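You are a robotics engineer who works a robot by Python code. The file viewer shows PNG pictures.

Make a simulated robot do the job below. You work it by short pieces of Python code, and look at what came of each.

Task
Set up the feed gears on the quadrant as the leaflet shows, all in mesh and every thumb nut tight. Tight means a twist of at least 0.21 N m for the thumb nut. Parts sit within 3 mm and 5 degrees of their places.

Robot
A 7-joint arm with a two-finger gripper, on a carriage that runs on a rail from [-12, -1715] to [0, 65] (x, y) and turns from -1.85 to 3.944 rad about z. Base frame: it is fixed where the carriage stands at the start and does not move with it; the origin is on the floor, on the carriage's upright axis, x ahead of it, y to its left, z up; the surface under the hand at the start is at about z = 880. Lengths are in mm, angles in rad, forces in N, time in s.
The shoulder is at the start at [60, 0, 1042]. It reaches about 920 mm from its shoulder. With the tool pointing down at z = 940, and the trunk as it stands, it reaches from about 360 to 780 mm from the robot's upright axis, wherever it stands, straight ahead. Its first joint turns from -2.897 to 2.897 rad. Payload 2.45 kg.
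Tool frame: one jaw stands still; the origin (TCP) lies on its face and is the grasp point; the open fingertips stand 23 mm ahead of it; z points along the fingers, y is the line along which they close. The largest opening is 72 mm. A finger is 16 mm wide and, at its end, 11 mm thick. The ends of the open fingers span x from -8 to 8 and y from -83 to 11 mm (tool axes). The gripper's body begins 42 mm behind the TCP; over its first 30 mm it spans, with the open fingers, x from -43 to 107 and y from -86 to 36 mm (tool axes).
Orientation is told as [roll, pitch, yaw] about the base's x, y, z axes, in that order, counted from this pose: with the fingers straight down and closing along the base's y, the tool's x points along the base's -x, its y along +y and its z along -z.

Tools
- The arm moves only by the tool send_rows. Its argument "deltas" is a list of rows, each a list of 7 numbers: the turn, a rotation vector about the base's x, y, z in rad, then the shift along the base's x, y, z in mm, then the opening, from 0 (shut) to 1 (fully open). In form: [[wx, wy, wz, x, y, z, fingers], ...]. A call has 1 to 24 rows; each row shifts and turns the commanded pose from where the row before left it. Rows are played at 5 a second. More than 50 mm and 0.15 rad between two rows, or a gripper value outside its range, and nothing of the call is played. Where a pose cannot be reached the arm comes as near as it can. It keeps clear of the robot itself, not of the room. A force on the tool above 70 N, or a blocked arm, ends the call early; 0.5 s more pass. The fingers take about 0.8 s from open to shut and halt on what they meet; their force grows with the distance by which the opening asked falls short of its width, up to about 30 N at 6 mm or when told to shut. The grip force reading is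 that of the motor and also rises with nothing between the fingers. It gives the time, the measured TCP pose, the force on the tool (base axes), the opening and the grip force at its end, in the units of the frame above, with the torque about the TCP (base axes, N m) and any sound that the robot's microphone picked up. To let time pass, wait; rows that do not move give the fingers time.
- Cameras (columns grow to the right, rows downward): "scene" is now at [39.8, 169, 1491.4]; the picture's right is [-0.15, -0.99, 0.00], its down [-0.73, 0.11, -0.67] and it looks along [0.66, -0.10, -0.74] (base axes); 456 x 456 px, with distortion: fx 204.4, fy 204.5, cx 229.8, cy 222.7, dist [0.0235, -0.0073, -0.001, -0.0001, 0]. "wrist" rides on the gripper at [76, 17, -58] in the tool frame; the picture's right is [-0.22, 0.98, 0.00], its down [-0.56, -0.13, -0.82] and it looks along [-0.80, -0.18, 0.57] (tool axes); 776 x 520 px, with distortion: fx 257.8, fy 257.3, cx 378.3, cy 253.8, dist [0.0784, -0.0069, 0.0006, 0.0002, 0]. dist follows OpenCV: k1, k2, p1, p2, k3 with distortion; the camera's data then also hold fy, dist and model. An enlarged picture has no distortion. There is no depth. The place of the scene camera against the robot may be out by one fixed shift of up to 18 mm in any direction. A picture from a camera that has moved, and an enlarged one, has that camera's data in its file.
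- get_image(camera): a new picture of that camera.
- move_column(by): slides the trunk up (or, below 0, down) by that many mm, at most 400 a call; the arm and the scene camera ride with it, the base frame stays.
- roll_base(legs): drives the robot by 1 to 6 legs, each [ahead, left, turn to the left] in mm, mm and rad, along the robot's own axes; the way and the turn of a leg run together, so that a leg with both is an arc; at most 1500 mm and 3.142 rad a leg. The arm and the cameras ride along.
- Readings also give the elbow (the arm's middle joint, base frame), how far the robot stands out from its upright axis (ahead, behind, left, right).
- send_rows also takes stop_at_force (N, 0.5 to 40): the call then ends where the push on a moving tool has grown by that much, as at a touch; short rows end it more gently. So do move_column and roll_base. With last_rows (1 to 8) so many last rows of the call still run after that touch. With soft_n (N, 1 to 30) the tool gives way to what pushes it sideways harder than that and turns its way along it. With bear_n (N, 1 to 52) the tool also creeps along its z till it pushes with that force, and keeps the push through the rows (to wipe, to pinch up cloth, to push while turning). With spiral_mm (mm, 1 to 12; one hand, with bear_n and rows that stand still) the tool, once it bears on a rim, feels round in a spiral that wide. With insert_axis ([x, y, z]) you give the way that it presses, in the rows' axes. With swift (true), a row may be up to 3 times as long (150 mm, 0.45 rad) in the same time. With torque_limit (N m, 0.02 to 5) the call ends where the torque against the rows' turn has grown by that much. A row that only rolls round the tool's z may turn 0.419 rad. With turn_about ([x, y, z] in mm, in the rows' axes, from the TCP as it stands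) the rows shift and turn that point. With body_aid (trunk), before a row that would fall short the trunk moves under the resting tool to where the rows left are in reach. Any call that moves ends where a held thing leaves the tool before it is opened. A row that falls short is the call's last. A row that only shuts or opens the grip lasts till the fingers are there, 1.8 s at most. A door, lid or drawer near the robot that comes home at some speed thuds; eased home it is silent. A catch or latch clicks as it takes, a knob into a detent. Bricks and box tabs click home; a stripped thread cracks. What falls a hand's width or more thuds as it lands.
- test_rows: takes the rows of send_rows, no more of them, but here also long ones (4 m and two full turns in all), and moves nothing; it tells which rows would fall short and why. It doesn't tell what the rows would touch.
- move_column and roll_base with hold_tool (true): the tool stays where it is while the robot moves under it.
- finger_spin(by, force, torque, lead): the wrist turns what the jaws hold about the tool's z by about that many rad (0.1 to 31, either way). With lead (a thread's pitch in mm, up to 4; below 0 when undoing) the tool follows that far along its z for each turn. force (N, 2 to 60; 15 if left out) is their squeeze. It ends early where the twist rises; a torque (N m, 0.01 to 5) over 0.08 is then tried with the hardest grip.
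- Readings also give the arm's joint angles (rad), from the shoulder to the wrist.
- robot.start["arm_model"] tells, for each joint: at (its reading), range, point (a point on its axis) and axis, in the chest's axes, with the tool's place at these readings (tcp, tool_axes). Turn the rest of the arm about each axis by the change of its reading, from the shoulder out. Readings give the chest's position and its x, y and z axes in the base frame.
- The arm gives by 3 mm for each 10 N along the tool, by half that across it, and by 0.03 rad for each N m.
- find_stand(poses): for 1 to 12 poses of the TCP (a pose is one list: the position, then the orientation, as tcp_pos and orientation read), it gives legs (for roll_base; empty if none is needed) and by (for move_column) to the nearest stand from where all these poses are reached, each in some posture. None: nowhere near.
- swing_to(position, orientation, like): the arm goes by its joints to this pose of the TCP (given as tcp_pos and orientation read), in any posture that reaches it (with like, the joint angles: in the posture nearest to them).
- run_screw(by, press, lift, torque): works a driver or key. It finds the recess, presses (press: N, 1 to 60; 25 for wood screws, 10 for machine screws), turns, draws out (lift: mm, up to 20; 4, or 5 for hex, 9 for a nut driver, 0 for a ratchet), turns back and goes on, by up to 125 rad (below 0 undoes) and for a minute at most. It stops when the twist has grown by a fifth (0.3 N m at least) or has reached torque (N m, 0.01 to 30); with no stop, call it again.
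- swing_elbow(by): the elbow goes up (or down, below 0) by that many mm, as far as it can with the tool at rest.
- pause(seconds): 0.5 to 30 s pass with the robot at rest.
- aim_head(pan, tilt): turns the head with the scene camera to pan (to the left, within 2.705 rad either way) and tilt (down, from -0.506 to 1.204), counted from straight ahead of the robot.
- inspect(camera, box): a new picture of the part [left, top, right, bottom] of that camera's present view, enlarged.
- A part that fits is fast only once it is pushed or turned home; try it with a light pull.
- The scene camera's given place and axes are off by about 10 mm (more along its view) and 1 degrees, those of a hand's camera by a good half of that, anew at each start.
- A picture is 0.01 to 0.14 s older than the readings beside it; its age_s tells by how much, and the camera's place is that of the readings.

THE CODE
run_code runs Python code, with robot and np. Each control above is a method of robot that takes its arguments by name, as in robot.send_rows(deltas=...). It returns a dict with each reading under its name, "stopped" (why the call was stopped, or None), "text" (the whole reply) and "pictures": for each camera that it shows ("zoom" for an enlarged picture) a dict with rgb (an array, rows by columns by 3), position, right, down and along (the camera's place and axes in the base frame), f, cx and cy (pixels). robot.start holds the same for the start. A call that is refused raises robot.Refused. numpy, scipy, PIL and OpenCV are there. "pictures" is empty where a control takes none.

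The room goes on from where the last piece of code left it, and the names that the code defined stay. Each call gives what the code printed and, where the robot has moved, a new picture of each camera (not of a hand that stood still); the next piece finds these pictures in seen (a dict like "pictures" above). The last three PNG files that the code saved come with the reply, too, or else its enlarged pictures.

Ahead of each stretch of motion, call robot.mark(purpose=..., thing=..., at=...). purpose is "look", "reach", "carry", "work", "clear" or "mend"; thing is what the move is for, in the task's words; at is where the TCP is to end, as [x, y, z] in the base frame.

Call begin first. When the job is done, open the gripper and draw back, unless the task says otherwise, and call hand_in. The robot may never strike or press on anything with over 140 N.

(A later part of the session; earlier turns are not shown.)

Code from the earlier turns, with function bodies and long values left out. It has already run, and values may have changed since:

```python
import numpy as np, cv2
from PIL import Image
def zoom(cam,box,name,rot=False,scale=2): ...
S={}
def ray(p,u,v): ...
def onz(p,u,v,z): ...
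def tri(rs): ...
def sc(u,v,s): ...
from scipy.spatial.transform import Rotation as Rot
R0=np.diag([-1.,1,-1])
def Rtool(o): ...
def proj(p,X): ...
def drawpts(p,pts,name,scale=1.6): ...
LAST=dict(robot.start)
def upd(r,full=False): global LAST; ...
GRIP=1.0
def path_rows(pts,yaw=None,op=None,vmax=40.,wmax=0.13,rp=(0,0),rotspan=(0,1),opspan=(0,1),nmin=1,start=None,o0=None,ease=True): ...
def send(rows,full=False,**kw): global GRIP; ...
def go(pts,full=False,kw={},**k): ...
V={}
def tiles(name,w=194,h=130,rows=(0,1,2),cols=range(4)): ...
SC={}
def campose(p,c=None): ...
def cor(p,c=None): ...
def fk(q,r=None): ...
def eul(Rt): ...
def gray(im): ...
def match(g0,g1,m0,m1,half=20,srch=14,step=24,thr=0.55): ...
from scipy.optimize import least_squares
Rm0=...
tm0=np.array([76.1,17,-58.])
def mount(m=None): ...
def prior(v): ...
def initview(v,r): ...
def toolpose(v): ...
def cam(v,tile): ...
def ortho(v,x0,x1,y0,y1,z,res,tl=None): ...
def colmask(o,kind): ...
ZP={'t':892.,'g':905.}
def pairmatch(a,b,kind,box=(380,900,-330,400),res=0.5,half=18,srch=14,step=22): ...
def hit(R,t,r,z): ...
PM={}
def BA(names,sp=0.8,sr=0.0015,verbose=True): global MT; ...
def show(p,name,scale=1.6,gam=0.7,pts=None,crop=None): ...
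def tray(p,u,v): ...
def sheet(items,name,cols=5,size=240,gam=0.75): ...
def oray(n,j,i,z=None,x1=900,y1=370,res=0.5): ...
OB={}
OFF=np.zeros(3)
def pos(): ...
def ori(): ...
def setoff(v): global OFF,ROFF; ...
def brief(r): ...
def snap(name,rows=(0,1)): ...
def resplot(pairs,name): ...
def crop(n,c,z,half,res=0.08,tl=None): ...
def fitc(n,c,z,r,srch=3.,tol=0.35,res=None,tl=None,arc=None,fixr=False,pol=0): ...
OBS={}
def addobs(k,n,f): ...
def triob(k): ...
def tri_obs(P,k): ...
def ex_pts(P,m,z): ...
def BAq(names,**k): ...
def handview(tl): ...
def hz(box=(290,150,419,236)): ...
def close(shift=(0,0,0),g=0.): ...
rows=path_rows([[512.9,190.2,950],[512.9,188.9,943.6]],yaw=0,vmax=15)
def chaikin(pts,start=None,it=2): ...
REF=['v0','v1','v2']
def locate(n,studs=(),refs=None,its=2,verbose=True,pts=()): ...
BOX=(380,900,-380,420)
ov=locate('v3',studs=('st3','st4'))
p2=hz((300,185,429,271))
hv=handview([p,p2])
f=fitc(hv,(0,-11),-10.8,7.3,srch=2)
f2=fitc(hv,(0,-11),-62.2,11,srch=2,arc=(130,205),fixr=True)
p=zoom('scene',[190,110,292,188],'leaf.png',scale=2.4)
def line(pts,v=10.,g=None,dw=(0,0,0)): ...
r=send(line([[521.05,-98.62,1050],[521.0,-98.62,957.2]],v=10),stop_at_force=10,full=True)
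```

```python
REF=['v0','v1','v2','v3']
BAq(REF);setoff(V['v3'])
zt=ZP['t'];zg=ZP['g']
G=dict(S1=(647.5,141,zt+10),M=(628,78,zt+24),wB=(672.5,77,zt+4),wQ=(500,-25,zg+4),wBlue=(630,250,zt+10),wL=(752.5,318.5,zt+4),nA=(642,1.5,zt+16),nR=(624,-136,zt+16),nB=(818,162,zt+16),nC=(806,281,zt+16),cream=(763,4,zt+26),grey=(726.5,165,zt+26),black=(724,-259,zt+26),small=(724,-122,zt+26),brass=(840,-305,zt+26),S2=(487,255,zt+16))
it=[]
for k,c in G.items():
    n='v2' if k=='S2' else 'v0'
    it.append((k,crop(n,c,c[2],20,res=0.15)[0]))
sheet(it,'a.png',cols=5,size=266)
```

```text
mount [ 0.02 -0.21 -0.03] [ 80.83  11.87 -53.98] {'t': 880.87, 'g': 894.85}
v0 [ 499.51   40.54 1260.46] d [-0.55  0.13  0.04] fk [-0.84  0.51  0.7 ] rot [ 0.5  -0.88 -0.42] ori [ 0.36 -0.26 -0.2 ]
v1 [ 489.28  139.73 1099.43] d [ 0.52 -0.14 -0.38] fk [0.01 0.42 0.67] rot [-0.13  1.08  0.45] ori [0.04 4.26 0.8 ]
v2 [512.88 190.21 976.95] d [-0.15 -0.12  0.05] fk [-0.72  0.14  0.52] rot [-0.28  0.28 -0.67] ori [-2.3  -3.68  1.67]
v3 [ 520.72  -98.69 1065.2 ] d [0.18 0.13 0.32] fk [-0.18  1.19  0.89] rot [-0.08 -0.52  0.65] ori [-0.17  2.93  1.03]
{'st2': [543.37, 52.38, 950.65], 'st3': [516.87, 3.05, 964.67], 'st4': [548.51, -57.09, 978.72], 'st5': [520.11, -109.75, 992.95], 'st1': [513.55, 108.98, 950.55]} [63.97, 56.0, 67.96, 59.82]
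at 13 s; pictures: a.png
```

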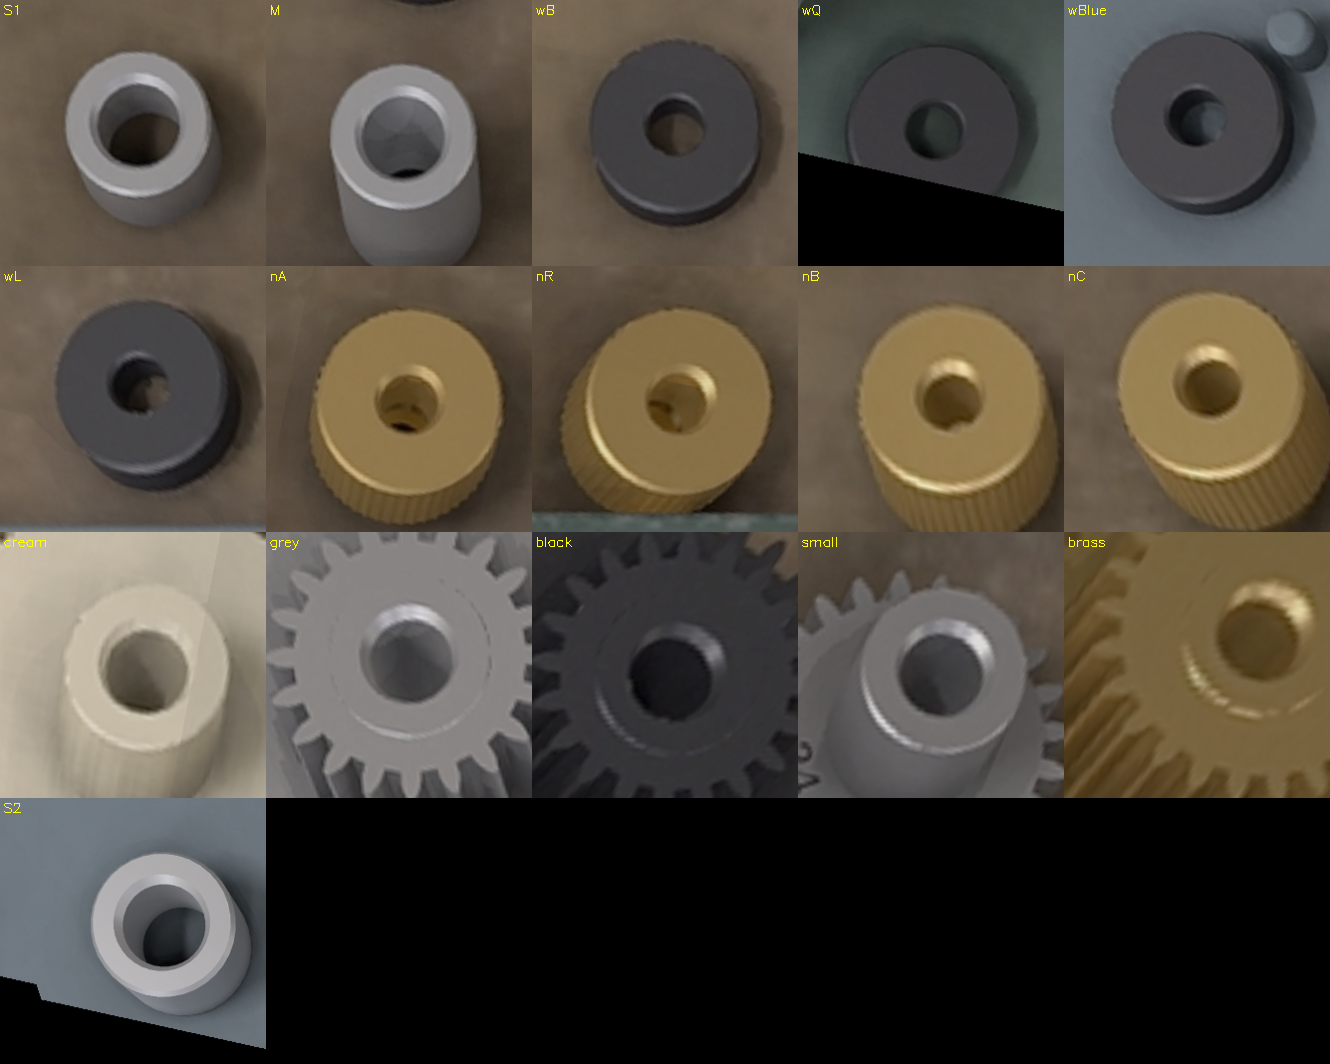

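```python
G['S2']=(488,250.5,zt+16);G['brass']=(845,-315,zt+26);G['small']=(725,-128,zt+26);G['cream']=(763,2,zt+26)
RAD={k:(7.3 if k[0] in 'SMcgbs' else 12.6 if k[0]=='w' else 5.1) for k in G}
vis=dict(S1='v0 v2 v3',M='v0 v1 v3',wB='v0 v1 v3',wQ='v1 v2',wBlue='v0 v1 v2',wL='v0 v1',nA='v0 v1 v3',nR='v0 v2',nB='v0 v3',nC='v0 v1 v3',cream='v0 v1 v3',grey='v0 v3',black='v0 v1',small='v0',brass='v0',S2='v2')
it=[]
for k,c in G.items():
    for n in vis[k].split():
        f=fitc(n,c,c[2],RAD[k],srch=3.5);it.append((k+n,f['ov']));print(k,n,f['c'],round(f['r'],2),round(f['share'],2))
        OB[k]=f['c'] if n==vis[k].split()[0] else OB[k]
sheet(it,'a.png',cols=8,size=180)
```

```text
S1 v0 [649.63 140.51 890.87] 7.05 0.29
S1 v2 [649.41 140.35 890.87] 7.24 0.64
S1 v3 [649.42 140.43 890.87] 7.21 0.62
M v0 [628.27  77.7  904.87] 7.05 0.32
M v1 [628.13  77.42 904.87] 7.23 0.59
M v3 [627.99  77.45 904.87] 7.24 0.72
wB v0 [673.2   75.48 884.87] 12.86 0.46
wB v1 [673.65  75.33 884.87] 12.99 0.6
wB v3 [674.32  76.07 884.87] 12.4 0.76
wQ v1 [500.51 -25.71 898.85] 12.98 0.85
wQ v2 [500.8  -27.12 898.85] 12.44 0.82
wBlue v0 [632.35 249.94 890.87] 12.99 0.76
wBlue v1 [632.65 250.   890.87] 12.98 0.69
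wBlue v2 [633.46 250.12 890.87] 12.42 0.62
wL v0 [754.4  317.29 884.87] 13.02 0.57
wL v1 [754.6  317.35 884.87] 12.98 0.52
nA v0 [641.95  -0.16 896.87] 5.35 0.54
nA v1 [642.15  -0.18 896.87] 5.35 0.58
nA v3 [642.06  -0.12 896.87] 5.35 0.6
nR v0 [ 624.05 -138.43  896.87] 5.38 0.53
nR v2 [ 624.05 -138.41  896.87] 5.35 0.52
nB v0 [818.72 159.19 896.87] 5.33 0.46
nB v3 [818.61 159.14 896.87] 5.33 0.49
nC v0 [808.7  279.35 896.87] 5.32 0.45
nC v1 [808.64 279.29 896.87] 5.34 0.48
nC v3 [808.66 279.28 896.87] 5.31 0.45
cream v0 [763.11   1.99 906.87] 7.24 0.37
cream v1 [763.59   1.51 906.87] 7.49 0.38
cream v3 [763.21   1.93 906.87] 7.43 0.44
grey v0 [728.19 163.61 906.87] 7.4 0.42
grey v3 [728.19 163.74 906.87] 7.44 0.62
black v0 [ 723.08 -261.03  906.87] 7.28 0.31
black v1 [ 723.24 -261.24  906.87] 7.46 0.41
small v0 [ 723.78 -124.23  906.87] 7.31 0.39
brass v0 [ 845.06 -315.37  906.87] 7.46 0.28
S2 v2 [488.3  250.72 896.87] 7.27 0.89
at 13 s; pictures: a.png
```

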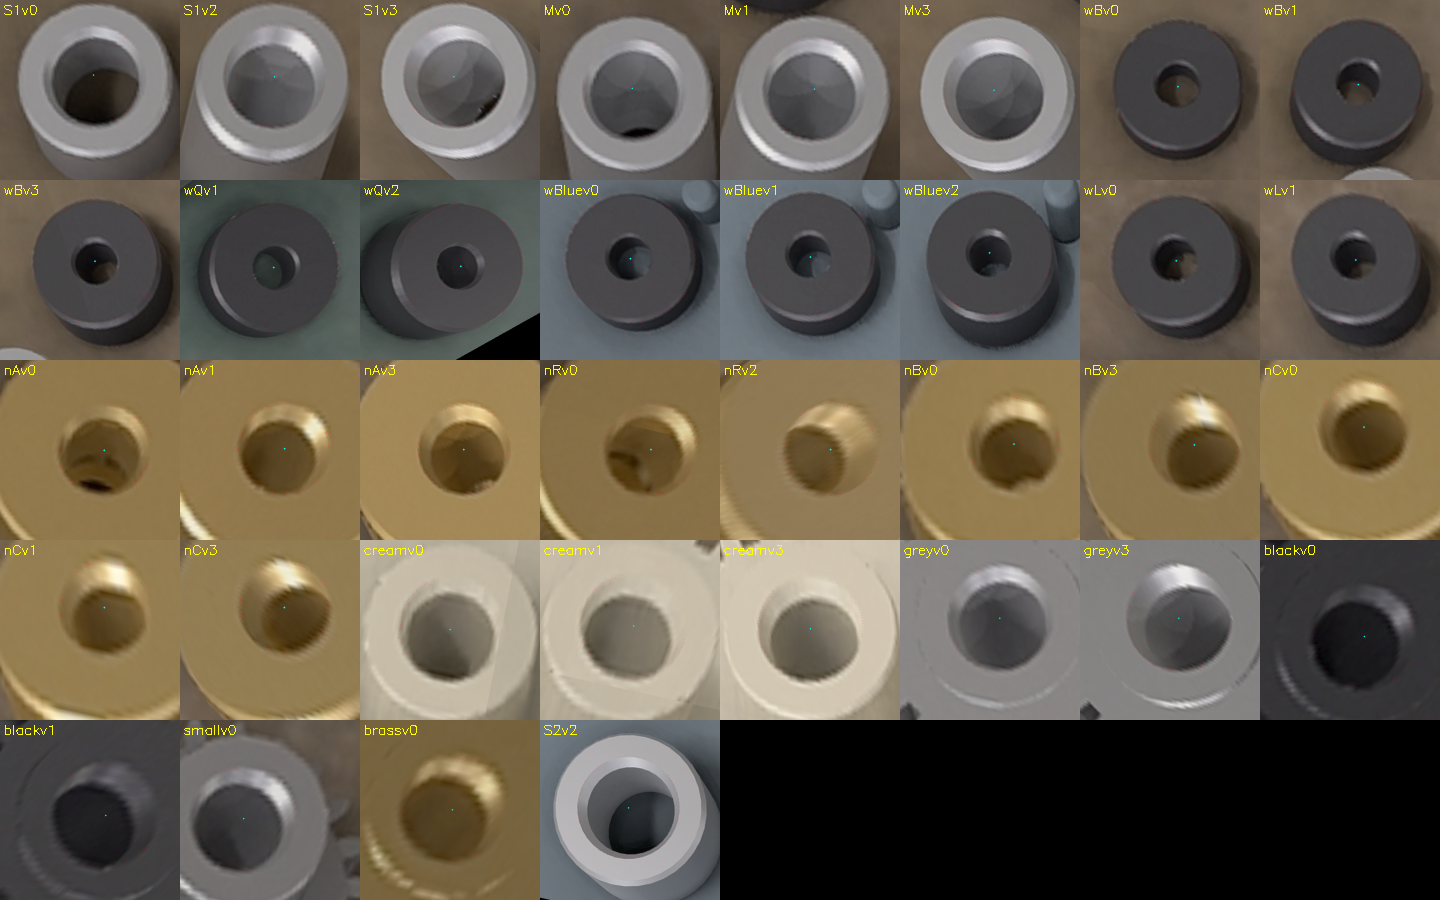

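```python
OB.update(S1=np.array([649.4,140.4,890.87]),M=np.array([628.1,77.45,904.87]),wB=np.array([673,75.3,885.87]),wQ=np.array([500.4,-25.4,899.85]),wBlue=np.array([632,249.7,891.87]),wL=np.array([754,317,885.87]),XL=np.array([512.9,177.3,932.8]))
sp=dict(st1=('c',247,538),st2=('c',418,441),st3=('c',601,457),st4=('c',775,326),st5=('d',508,497),XL=('a',762,331),wQ=('c',684,626),S1=('b',646,423),M=('b',835,416),wB=('b',822,364),grey=('b',558,243),nB=('b',555,109),nC=('b',242,155),wL=('b',142,282),wBlue=('b',327,491),S2=('a',531,501),nA=('c',509,322),nR=('d',431,472),black=('d',667,235),brass=('d',681,36),small=('d',314,269),cream=('c',440,81))
def sres(x): return np.concatenate([proj(cor(S[s],np.r_[x[:3]*1e-2,x[3:]]),OB[k])[0]-sc(u,v,2) for k,(s,u,v) in sp.items()])
s=least_squares(sres,np.zeros(6),loss='cauchy');SCORR=np.r_[s.x[:3]*1e-2,s.x[3:]];print(s.x,np.abs(s.fun).max(),s.fun.std())
OB['L']=onz(cor(S['a'],SCORR),*sc(265,482,2),zt+6+38);OB['wF']=onz(cor(S['a'],SCORR),*sc(789,655,2),zt+5);OB['nF']=onz(cor(S['a'],SCORR),*sc(103,749,2),zt+16)
print(OB['L'],OB['wF'],OB['nF'],onz(cor(S['a'],SCORR),*sc(296,553,2),zt+6))
o,xs,ys=ortho(dict(R=campose(SC['t0'][0],SCORR)[0],t=campose(SC['t0'][0],SCORR)[1],tiles=SC['t0']),370,920,-400,440,zt+3,0.6);Image.fromarray(o).save('a.png')
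for k in('brass','nB','nC','wL','black','nF','wF'):
    print(k,robot.find_stand(poses=[[*(OB[k][:2]+[0,14]),915,0,0,0]])['text'])
```

```text
[ -0.    -0.5   -0.29   4.88 -17.43   1.51] 1.2452754012576577 0.40469573389023744
[485.18 321.19 924.87] [430.38 179.38 885.87] [422.32 367.52 896.87] [486.26 321.05 886.87]
brass legs: None
by: None
nB legs: None
by: None
nC legs: None
by: None
wL legs: None
by: None
black legs: [[-1.1, -156.7, 0.0]]
by: 0.0
nF legs: []
by: 0.0
wF legs: []
by: 0.0
at 13 s; pictures: scene, wrist, a.png
```

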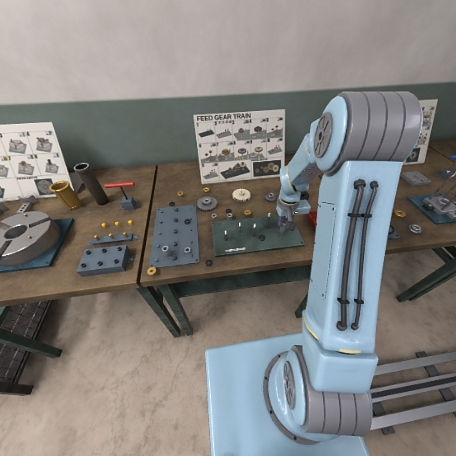

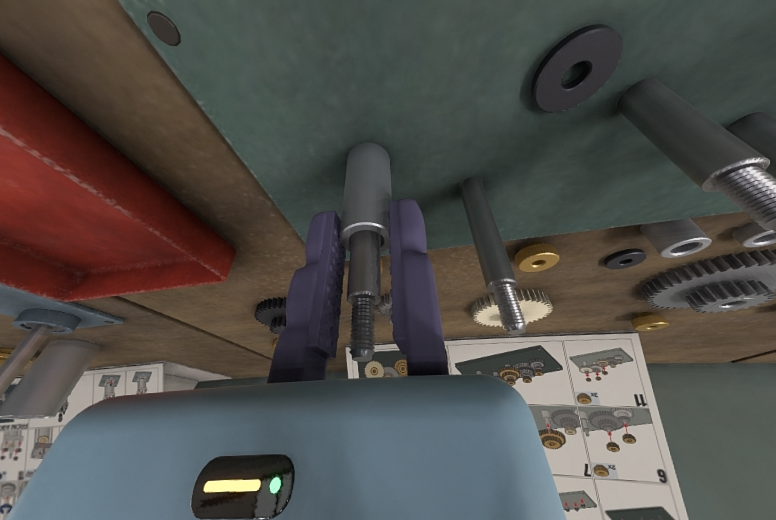

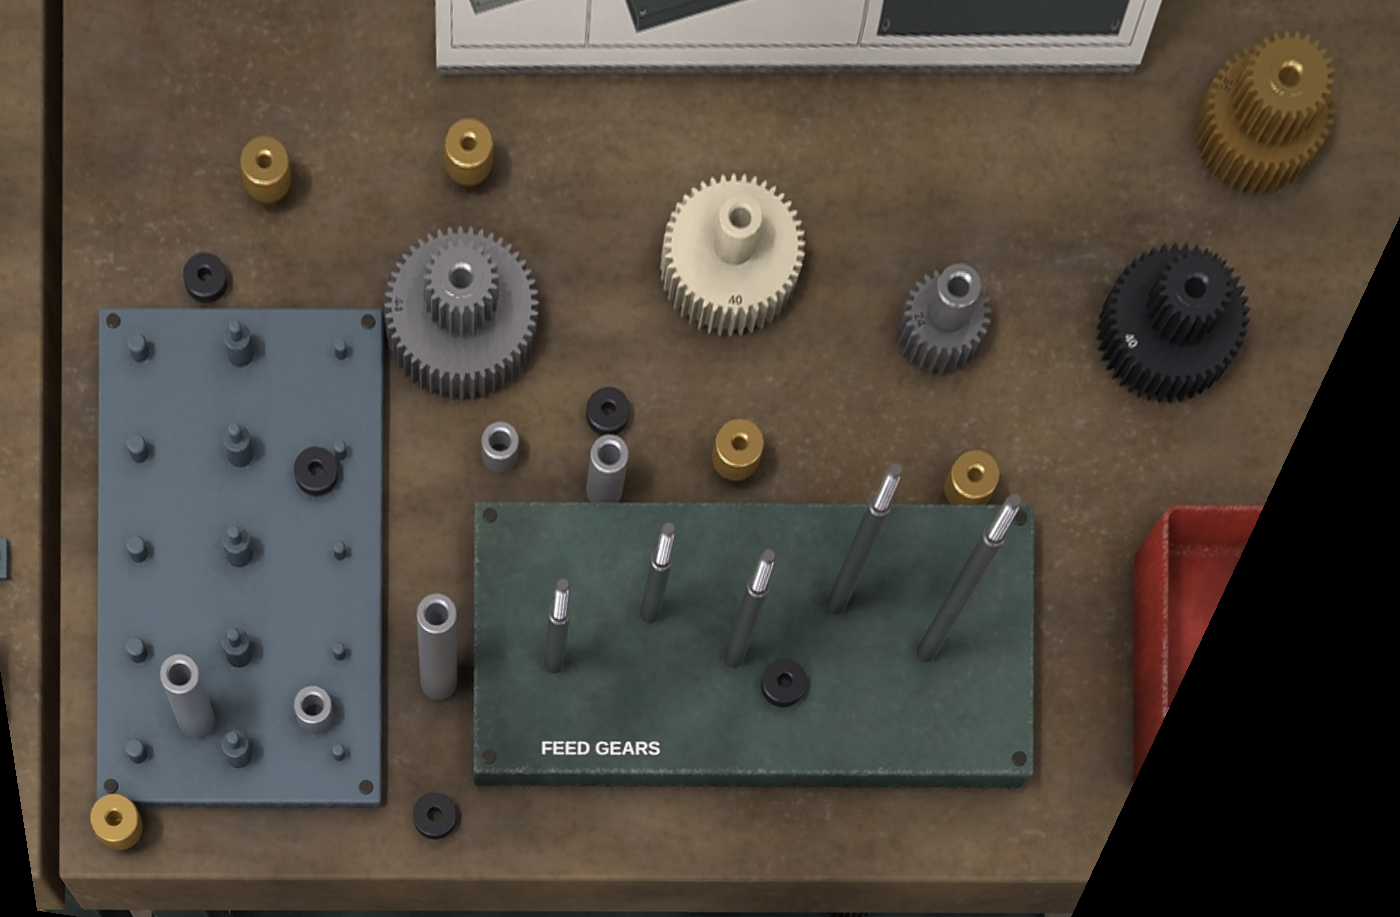

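```python
def Rz(y): return Rot.from_euler('z',y).as_matrix()
def tcp_for(c,yaw,h,rp=(0,0)):
    """TCP that puts the hand-frame point h at the base point c"""
    return np.array(c,float)-Rot.from_euler('xyz',[rp[0],rp[1],yaw]).as_matrix()@np.array(h,float)
def release(op,side=2.5,up=0.):
    y=Rtool(ori())[:,1]
    return send([[0,0,0,0,0,0,op/72],[0,0,0,*(y*side+[0,0,up]),op/72]])
def leave(op,pts,side=2.5,**k):
    """open, slip sideways off the fixed jaw and flow on through pts"""
    global GRIP
    y=Rtool(ori())[:,1];d=y*side+[0,0,1.0];s=pos()+d
    GRIP=op/72
    pts=[np.r_[s[:2],pts[0]]]+list(pts[1:])
    rows=path_rows(chaikin(pts,start=s) if len(pts)>1 else pts,start=s,**k)
    return send(np.vstack([[0,0,0,0,0,0,op/72],[0,0,0,*d,op/72],rows]))
YA=-1.75
h=tcp_for(OB['L'],YA,[0,-13,-43]);print(h)
robot.mark(purpose='clear',thing='longest spacer',at=[520.5,-96,1035])
r=release(33)
robot.mark(purpose='reach',thing='long spacer',at=h.tolist())
p0=pos()
r=go(chaikin([[p0[0],p0[1],1075],[505,230,1040],h+[0,0,25],h]),yaw=YA,rotspan=(0.15,0.95),vmax=45,wmax=0.145)
v=snap('v4');ov=locate('v4')
f=fitc('v4',OB['L'],OB['L'][2],7.27,srch=3);print(f['c'],f['r'],f['share'])
sheet([('L',f['ov'])],'a.png',cols=1,size=400)
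```

```text
[497.97 318.87 967.87]
t 13.8 est [520.05 -95.09 956.81] [3.9 3.2 1. ] read [519.0, -93.6, 957.1] F [0.1, -0.4, 0.0] T [-0.02, -0.02, 0.0] open 32.6 gf 0.1 stop None {}
t 18.3 est [498.42 319.44 969.16] [    1.8    -3.  -1739.5] read [498.1, 317.4, 968.6] F [0.4, -0.2, 0.7] T [0.01, -0.01, 0.0] open 32.6 gf 0.1 stop None {}
v4 matches 54 med 0.17 pts [] sd [0.44 0.45 0.46] 
  tool [495.94 316.23 968.44] [   -0.1    -4.9 -1742.5] d [-2.01 -1.59 -0.01] fk [-2.66 -2.02  0.17] rot [-0.34  0.59 -1.32]
[485.34 321.15 924.87] 7.286344967457366 0.8583333333333333
at 18 s; pictures: scene, wrist, a.png
```

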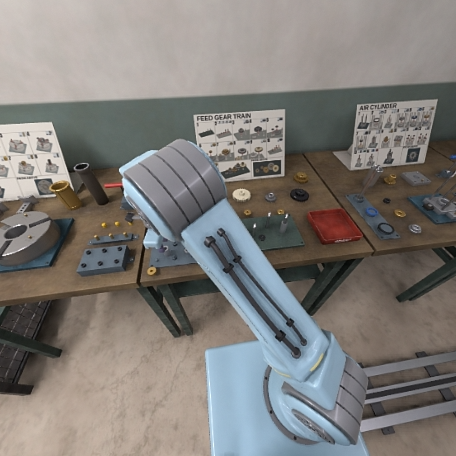

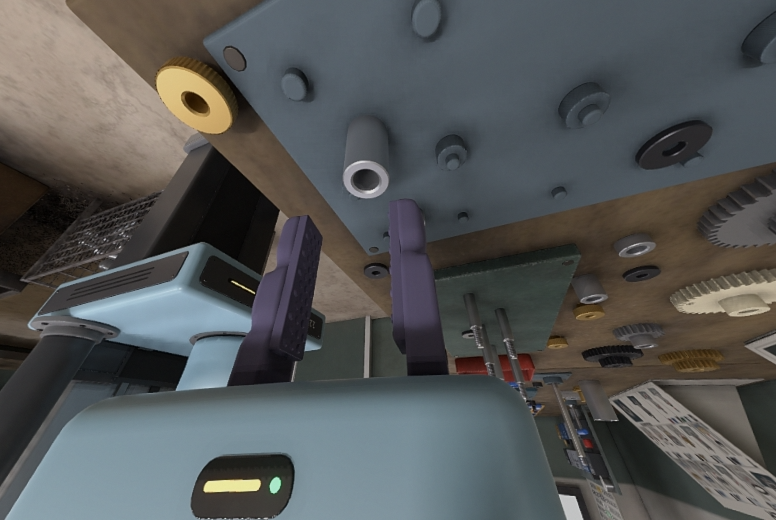

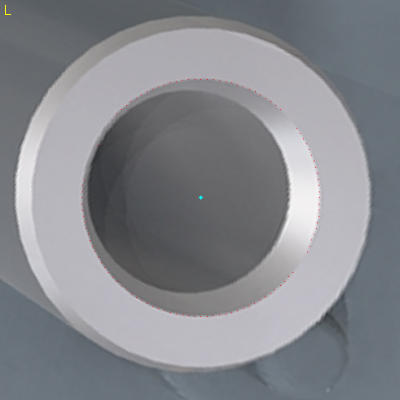

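```python
OB['L']=f['c']
def grasp(c,r,depth,yaw,thing,gap=2.,rp=(0,0),g=0.,vmax=15,hx=0.):
    """c: centre of the part's top; fingertips go depth below it"""
    e=tcp_for(c,yaw,[hx,-r-0.2,depth-23],rp);m=tcp_for(c,yaw,[hx,-r-gap,depth-23],rp)
    robot.mark(purpose='reach',thing=thing,at=e.tolist())
    z0=pos()[2];za=m[2]+depth+5
    pts=([np.r_[m[:2],za]] if z0>za+2 else [])+[m+[0,0,1.5],e]
    rows=path_rows(pts,yaw=yaw,rp=rp,vmax=vmax,rotspan=(0,0.5))
    return send(np.vstack([rows,[0,0,0,0,0,0,g]]))
def held(c,z,r,srch=2.5,**k):
    hv=handview(HT);f=fitc(hv,c,z,r,srch=srch,**k);print('held',f['c'],round(f['r'],3),round(f['share'],2));return f
def hts(boxes=((300,130,429,216),(300,190,429,276))):
    global HT
    HT=[hz(b) for b in boxes]
r=grasp(OB['L'],11,12,YA,'long spacer')
h=tcp_for([*OB['st4'][:2],OB['st4'][2]+9],YA,[0,-10.9,-49]);print(h)
robot.mark(purpose='carry',thing='long spacer',at=h.tolist())
p0=pos()
r=go(chaikin([[p0[0],p0[1],1010],[530,150,1045],h]),yaw=YA,vmax=45)
v=snap('v5');ov=locate('v5',studs=())
hts();f=held((0,-11),-11,7.3);f2=held((0,-11),-48.4,11,arc=(130,205),fixr=True)
sheet(ov+[('top',f['ov']),('bot',f2['ov'])],'a.png',cols=4,size=340)
```

```text
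t 19.9 est [496.23 317.94 934.87] [   -2.1     1.  -1754. ] read [498.5, 321.6, 937.2] F [-0.7, 0.2, -0.3] T [0.0, 0.01, -0.04] open 21.0 gf 29.8 stop None {}
[ 559.24  -59.04 1036.72]
t 23.0 est [ 559.39  -58.28 1037.79] [   -1.1     2.2 -1750.2] read [560.9, -55.4, 1037.7] F [-0.8, -0.1, -0.7] T [0.0, -0.01, 0.02] open 21.0 gf 30.3 stop None {}
v5 matches 768 med 0.09 pts [] sd [0.06 0.04 0.06] 
  tool [ 560.52  -58.35 1038.02] [   -0.6     3.1 -1750.8] d [-0.62 -1.93  0.1 ] fk [-1.53 -2.1   0.4 ] rot [-0.03  0.59 -1.12]
held [  0.08 -11.1  -11.  ] 7.321 0.86
held [  0.05 -11.07 -48.4 ] 11.0 0.69
at 23 s; pictures: scene, wrist, a.png
```

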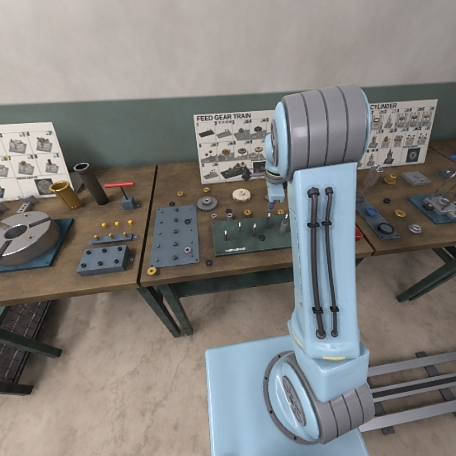

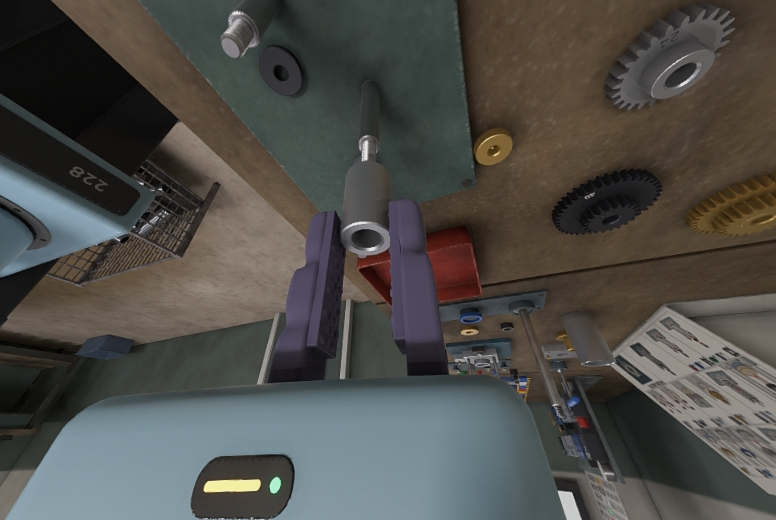

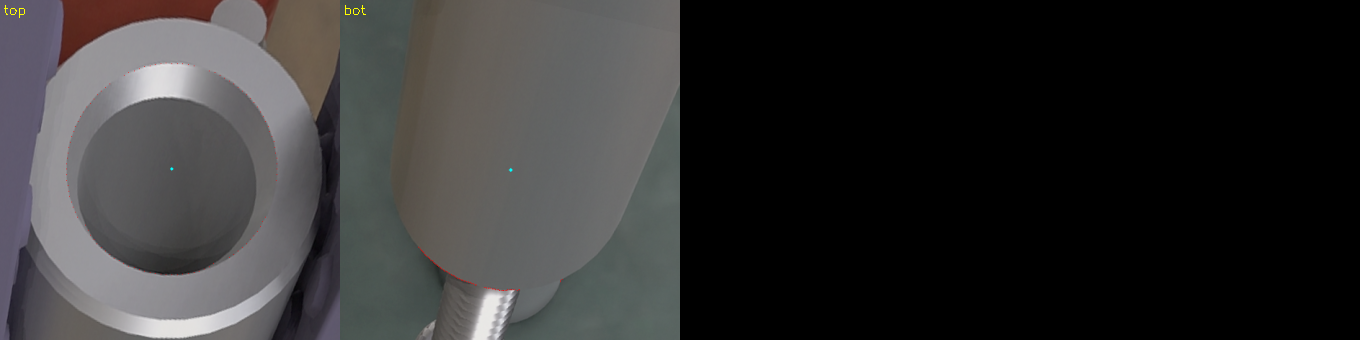

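```python
DEL=np.array([1.85,0.55,0])
_fk=fk
def fk(q,r=None):
    X,Rt=_fk(q,r);return X+Rt@R0@DEL-DEL,Rt
for n in('v4','v5'):
    v=V[n];d=v['fk'][1]@R0@DEL-DEL;v['fk']=(v['fk'][0]+d,v['fk'][1]);v['tp']=v['tp']+d
def prior(v):
    R,t=campose(v['full'],np.zeros(6));Ra=R@Rm0.T;ta=t-Ra@tm0
    Rb=Rtool(v['ori']);tb=v['tcp'];tc,Rc=v['fk'];d=Rc@R0@DEL-DEL
    return Rot.from_matrix([Ra,Rb,Rc]).mean().as_matrix(),(ta+tb+2*d+2*tc)/4
setoff(V['v5']);print(pos(),OFF)
def insert(stud,hb,zb,thing,F=10,over=0.5,first=7):
    """hb: the part's foot in the hand frame; zb: where the foot is to end"""
    Rh=Rtool(ori())@R0
    e=np.r_[OB[stud][:2],zb]-Rh@np.array(hb,float)
    robot.mark(purpose='carry',thing=thing,at=e.tolist())
    print('corr',(e-pos())[:2],'to',e)
    return send(line([[e[0],e[1],pos()[2]-first],e-[0,0,over]],v=10),stop_at_force=F)
r=insert('st4',[0.06,-11.08,-48.8],zg,'long spacer')
```

```text
[ 560.52  -58.35 1038.02] [0.11 0.37 0.41]
corr [-1.09 -0.82] to [559.43 -59.17 943.64]
t 27.3 est [559.41 -60.44 943.61] [   -0.4     2.3 -1753.6] read [560.7, -57.4, 943.8] F [0.2, -0.4, 2.0] T [0.03, 0.04, 0.0] open 21.0 gf 29.8 stop None {}
at 27 s; pictures: scene, wrist
```

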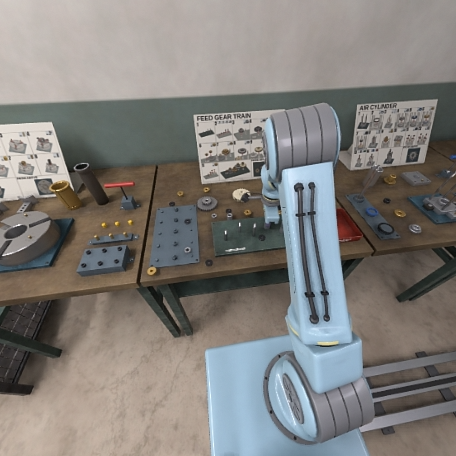

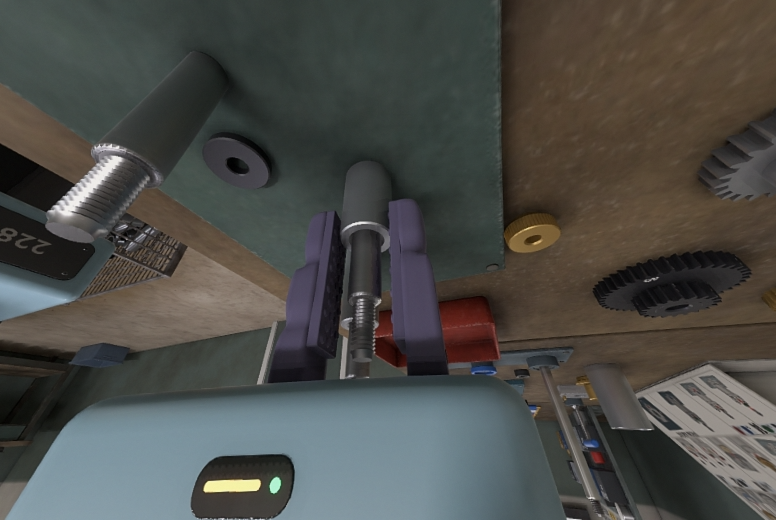

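```python
REF=['v0','v1','v2','v3','v5']
def goto_hover(k,r,yaw,thing,prev,op,zclear,via=(),up=20,gap=2.5,rp=(0,0),op2=None,rotspan=(0.2,0.9),side=2.5):
    """let go of prev, rise to zclear and flow on to just above part k"""
    global GRIP
    h=tcp_for(OB[k]+[0,0,up],yaw,[0,-r-gap,-23],rp)
    y=Rtool(ori())[:,1];s=pos()+y*side
    robot.mark(purpose='clear',thing=prev,at=s.tolist())
    release(op,side)
    robot.mark(purpose='reach',thing=thing,at=h.tolist())
    p0=pos()
    pts=[[p0[0],p0[1],zclear]]+list(via)+[h]
    return go(chaikin(pts),yaw=yaw,rp=rp,op=op2,rotspan=rotspan,opspan=(0.3,0.8),vmax=45,wmax=0.145)
r=goto_hover('M',11,YA,'medium spacer','long spacer',33,1045,via=[[641,75,1010]])
v=snap('v6');ov=locate('v6')
f=fitc('v6',OB['M'],OB['M'][2],7.28,srch=3);print(f['c'],f['r'],f['share'],OB['M'])
sheet([('M',f['ov'])],'a.png',cols=1,size=300)
```

```text
t 28.3 est [561.95 -59.88 941.98] [   -1.9     3.2 -1753.3] read [562.0, -56.0, 943.7] F [-0.1, 0.1, 0.4] T [0.02, -0.01, 0.04] open 32.9 gf 0.0 stop None {}
t 30.3 est [640.44  74.81 949.24] [    5.1    -0.9 -1754.1] read [641.4, 78.7, 950.0] F [-0.4, 0.0, -0.8] T [-0.01, 0.0, 0.02] open 32.9 gf 0.0 stop None {}
v6 matches 316 med 0.16 pts [] sd [0.07 0.06 0.06] 
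  tool [640.13  76.3  949.08] [    5.7    -0.5 -1751.8] d [ 0.31  1.32 -0.29] fk [-0.2   1.86  0.25] rot [-0.41  0.09  0.14]
[627.96  77.5  904.87] 7.264538755159679 0.925 [628.1   77.45 904.87]
at 30 s; pictures: scene, wrist, a.png
```

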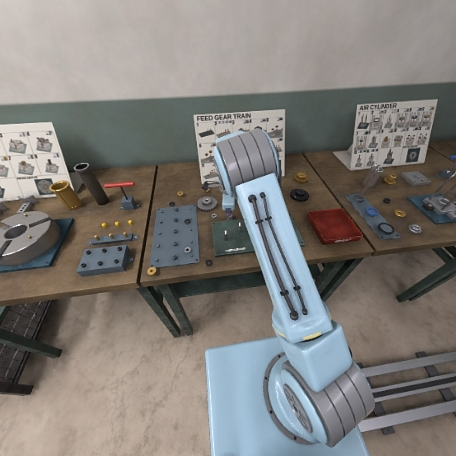

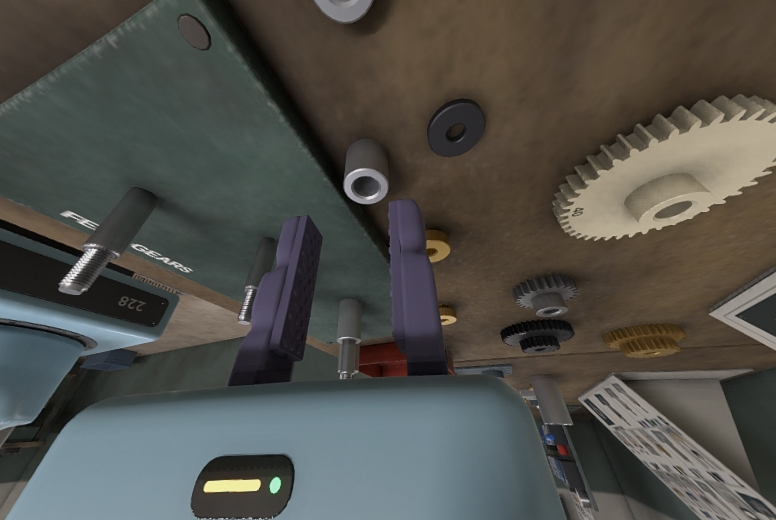

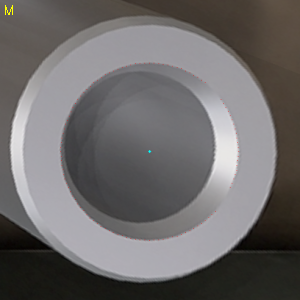

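```python
EST={}
def readpos(r):
    X,Rt=fk(r['joint angles'],r);Rb=Rtool(r['orientation'])
    return (X+np.array(r['tcp_pos'])+Rt@R0@DEL-DEL)/2,Rot.from_matrix([Rt,Rb]).mean().as_matrix()
def setoff(v):
    R,t=toolpose(v);EST.update(t=t,R=R,off=t-v['tp'],roff=R@v['Rp'].T)
def pos(): return EST['t'].copy()
def ori(): return eul(EST['R'])
def fromread(r):
    t,R=readpos(r);EST.update(t=t+EST['off'],R=EST['roff']@R)
def brief(r):
    t,R=readpos(r)
    print('t',r['clock'],'est',pos(),(ori()*1e3).round(1),'read-est',t+EST['off']-pos(),'F',r['contact_force'],'T',r['ft_torque'],'open',r['opening'],'gf',r['grasp_force'],'stop',r['stopped'])
    known=('clock','tcp_pos','orientation','contact_force','ft_torque','opening','grasp_force','joint angles','elbow','joints allow','trunk travel','robot x','stands out','chest','head pan')
    for l in r['text'].split('\n'):
        if not l.startswith(known): print('   !',l)
def send(rows,full=False,**kw):
    global GRIP,LAST
    rows=np.array(rows,float)
    for i in range(0,len(rows),24):
        q=rows[i:i+24]
        r=robot.send_rows(deltas=q.tolist(),**kw);LAST=r
        GRIP=float(q[-1,6])
        if r['stopped'] or any(k in kw for k in('soft_n','bear_n','turn_about')): fromread(r)
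        else:
            for w in q: EST['t']=EST['t']+w[3:6];EST['R']=Rot.from_rotvec(w[:3]).as_matrix()@EST['R']
            if np.linalg.norm(readpos(r)[0]+EST['off']-EST['t'])>4: print('   ! fell short?',EST['t']);fromread(r)
        brief(r)
        if r['stopped']: break
    return r
setoff(V['v6'])
r=grasp(f['c'],11,8,YA,'medium spacer')
h=tcp_for([*OB['st3'][:2],OB['st3'][2]+9],YA,[0,-11,-39]);print(h)
robot.mark(purpose='carry',thing='medium spacer',at=h.tolist())
p0=pos()
r=go(chaikin([[p0[0],p0[1],1020],h]),yaw=YA,vmax=45)
v=snap('v7');ov=locate('v7',studs=())
hts();f=held((0,-11),-15,7.3);f2=held((0,-11),-38.4,11,arc=(130,205),fixr=True)
sheet(ov+[('top',f['ov']),('bot',f2['ov'])],'a.png',cols=2,size=300)
```

```text
t 31.9 est [638.98  75.5  919.87] [    0.     0. -1750.] read-est [ 0.13  0.64 -1.69] F [0.4, -0.8, 0.3] T [0.01, 0.01, 0.0] open 20.8 gf 30.1 stop None
[ 527.69    1.09 1012.67]
t 33.6 est [ 527.69    1.09 1012.67] [    0.     0. -1750.] read-est [ 1.06  0.3  -1.05] F [0.6, 1.2, -0.1] T [0.0, -0.01, -0.01] open 20.8 gf 29.6 stop None
v7 matches 819 med 0.09 pts [] sd [0.05 0.04 0.06] 
  tool [ 528.99    0.03 1011.67] [   -2.6     0.3 -1742.8] d [ 0.57  0.28 -0.22] fk [-0.12  0.34  0.34] rot [-0.15 -0.63  0.2 ]
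held [  1.31 -11.23 -15.  ] 7.377 0.89
held [  0.91 -11.08 -38.4 ] 11.0 0.82
at 34 s; pictures: scene, wrist, a.png
```

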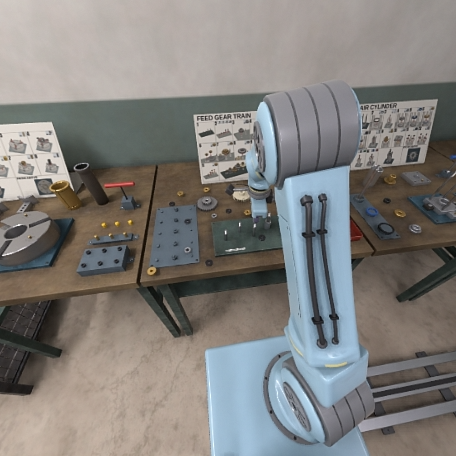

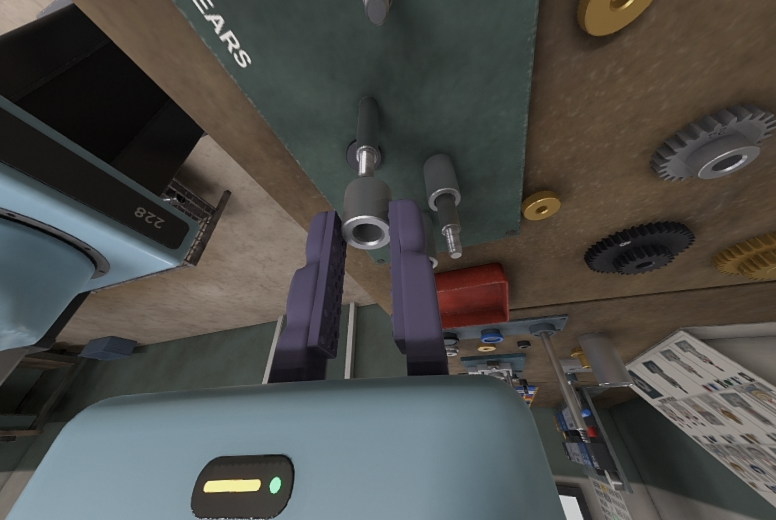

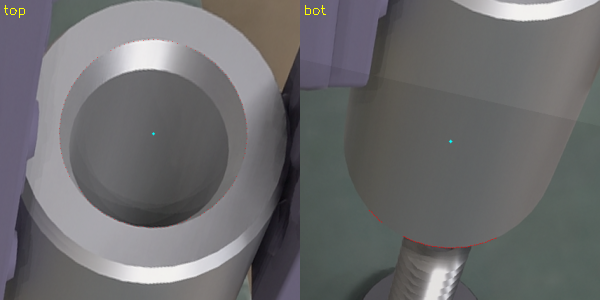

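```python
def true_c(f,rt,t):
    return t+(f['c']-t)*rt/f['r']
def held(c,z,r,srch=2.5,rt=None,**k):
    hv=handview(HT);f=fitc(hv,c,z,r,srch=srch,**k)
    f['h']=f['c'] if rt is None else true_c(f,rt,hv['t'])
    print('held',f['c'],round(f['r'],3),round(f['share'],2),'->',f['h']);return f
f=held((0,-11),-14.2,7.28,rt=7.28)
r=insert('st3',f['h']-[0,0,24],zg,'medium spacer')
```

```text
held [  0.35 -10.96 -14.2 ] 7.29 0.89 -> [  0.24 -10.93 -14.1 ]
corr [-1.22  1.35] to [527.77   1.38 932.92]
t 37.0 est [527.77   1.38 932.42] [   -2.6     0.3 -1742.8] read-est [-0.26 -0.6  -0.23] F [-0.2, 0.4, 1.2] T [0.02, -0.03, 0.01] open 20.8 gf 29.9 stop None
at 37 s; pictures: scene, wrist
```

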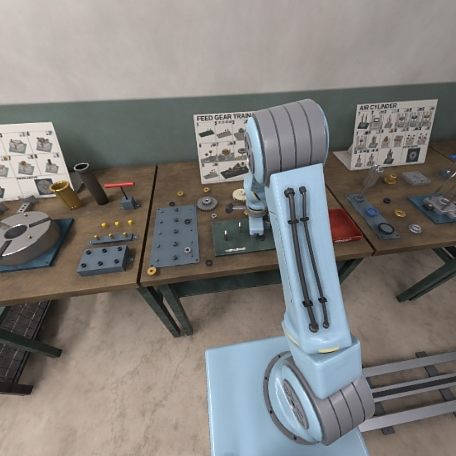

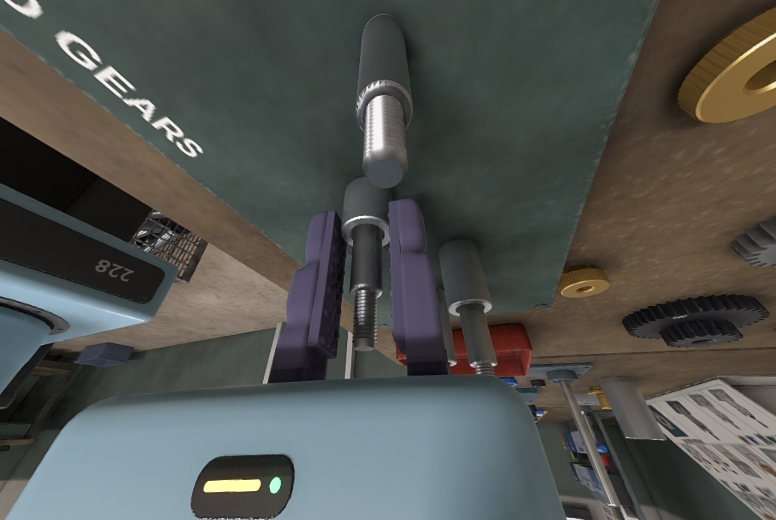

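```python
r=goto_hover('S1',11,YA,'short spacer','medium spacer',33,1025,via=[[655,130,990]])
v=snap('v8');ov=locate('v8')
f=fitc('v8',OB['S1'],OB['S1'][2],7.28,srch=3);print(f['c'],f['r'],f['share'],OB['S1'])
sheet([('S1',f['ov'])],'a.png',cols=1,size=300)
assert f['share']>0.6 and np.linalg.norm(f['c']-OB['S1'])<1.5
r=grasp(f['c'],11,7,YA,'short spacer')
h=tcp_for([*OB['st2'][:2],OB['st2'][2]+9],YA,[0,-11,-26]);print(h)
robot.mark(purpose='carry',thing='short spacer',at=h.tolist())
p0=pos()
r=go(chaikin([[p0[0],p0[1],1000],h]),yaw=YA,vmax=45)
v=snap('v9');ov=locate('v9',studs=())
hts();f=held((0,-11),-15.5,7.3,rt=7.28);f2=held((0,-11),f['h'][2]-9.4,11,arc=(130,205),fixr=True)
sheet(ov+[('top',f['ov']),('bot',f2['ov'])],'b.png',cols=2,size=300)
```

```text
t 38.2 est [530.23   0.95 932.41] [   -2.6     0.3 -1742.8] read-est [-0.96  0.11 -0.49] F [0.0, -0.3, 0.3] T [0.02, -0.01, 0.01] open 32.9 gf 0.0 stop None
t 40.8 est [662.68 137.99 933.87] [    0.    -0. -1750.] read-est [-1.08 -0.25  0.73] F [-0.4, 0.0, -0.4] T [0.0, 0.01, -0.01] open 32.9 gf 0.0 stop None
v8 matches 238 med 0.18 pts [] sd [0.09 0.09 0.09] 
  tool [661.04 138.85 934.54] [    4.4    -0.4 -1751.7] d [ 0.13  1.38 -0.17] fk [-0.47  1.96  0.39] rot [-0.67 -0.13  0.59]
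[649.35 140.47 890.87] 7.271916056343804 0.7666666666666667 [649.4  140.4  890.87]
t 43.1 est [660.37 138.47 906.87] [    0.     0. -1750.] read-est [ 0.22  1.78 -0.37] F [-1.0, 0.2, -0.4] T [0.02, 0.02, 0.03] open 20.6 gf 29.6 stop None
[554.19  50.42 985.65]
t 44.8 est [554.19  50.42 985.65] [   -0.     0. -1750.] read-est [0.72 0.9  0.55] F [-0.1, 0.0, 0.4] T [0.0, 0.03, 0.0] open 20.6 gf 29.9 stop None
v9 matches 541 med 0.12 pts [] sd [0.06 0.05 0.06] 
  tool [555.05  50.33 986.09] [   -4.9     0.9 -1751.8] d [0.72 0.17 0.1 ] fk [-0.15  0.38  0.55] rot [-0.43  0.88  0.17]
held [  0.38 -11.04 -15.5 ] 7.315 0.92 -> [ -0.02 -10.93 -15.16]
held [ -0.04 -10.92 -24.56] 11.0 0.82 -> [ -0.04 -10.92 -24.56]
at 45 s; pictures: scene, wrist, a.png, b.png
```

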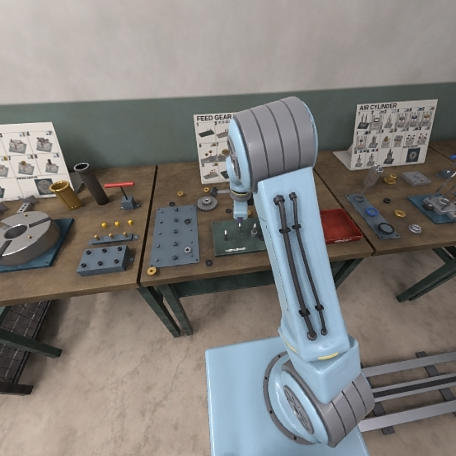

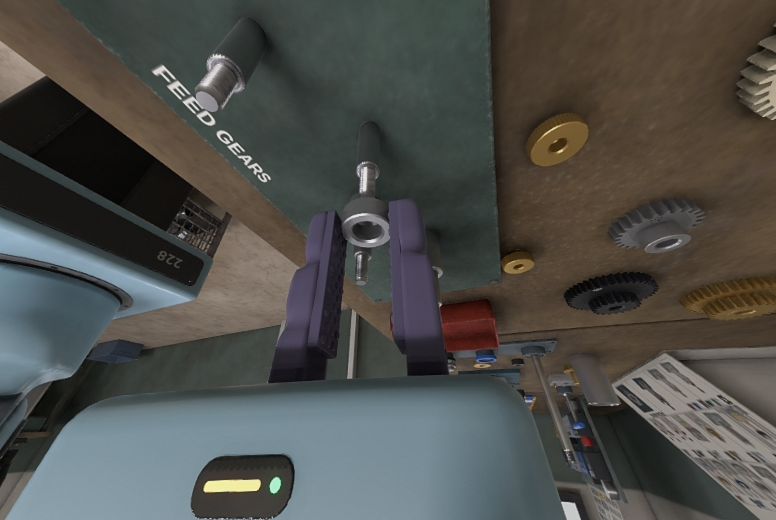

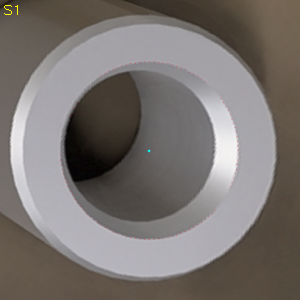

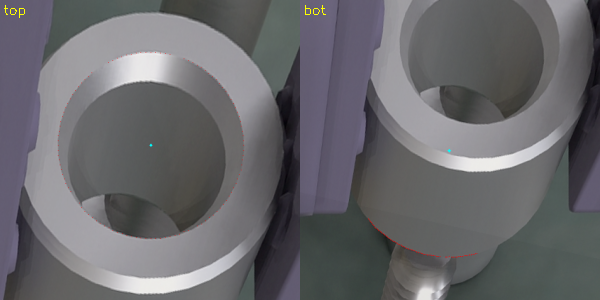

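```python
r=insert('st2',f['h']-[0,0,10],zg,'short spacer')
assert not r['stopped'] or pos()[2]<922
r=goto_hover('S2',11,YA,'short spacer','short spacer',33,1015,via=[[505,240,1000]])
v=snap('v10');ov=locate('v10')
f=fitc('v10',OB['S2'],OB['S2'][2],7.28,srch=3);print(f['c'],f['r'],f['share'],OB['S2'])
sheet([('S2',f['ov'])],'a.png',cols=1,size=300)
```

```text
corr [-0.82  0.02] to [554.23  50.35 919.96]
t 47.8 est [554.23  50.35 919.46] [   -4.9     0.9 -1751.8] read-est [ 0.66 -0.46  0.65] F [-0.1, 0.2, 1.7] T [0.01, -0.02, 0.0] open 20.6 gf 30.1 stop None
t 48.8 est [556.69  49.9  919.44] [   -4.9     0.9 -1751.8] read-est [ 0.84  0.12 -0.66] F [0.8, 0.8, 0.1] T [0.0, 0.03, -0.02] open 32.9 gf 0.1 stop None
t 51.0 est [501.58 248.31 939.87] [    0.     0. -1750.] read-est [0.18 0.05 0.97] F [0.1, 0.4, 0.0] T [-0.01, -0.03, -0.01] open 32.9 gf 0.1 stop None
v10 matches 57 med 0.18 pts [] sd [0.27 0.32 0.4 ] 
  tool [501.03 249.01 940.28] [    2.6    -4.6 -1749.7] d [ 0.27  0.88 -0.23] fk [-0.48  0.95 -0.2 ] rot [-0.29 -0.69 -0.6 ]
[488.35 250.89 896.87] 7.260343723559216 0.8083333333333333 [488.3  250.72 896.87]
at 51 s; pictures: scene, wrist, a.png
```

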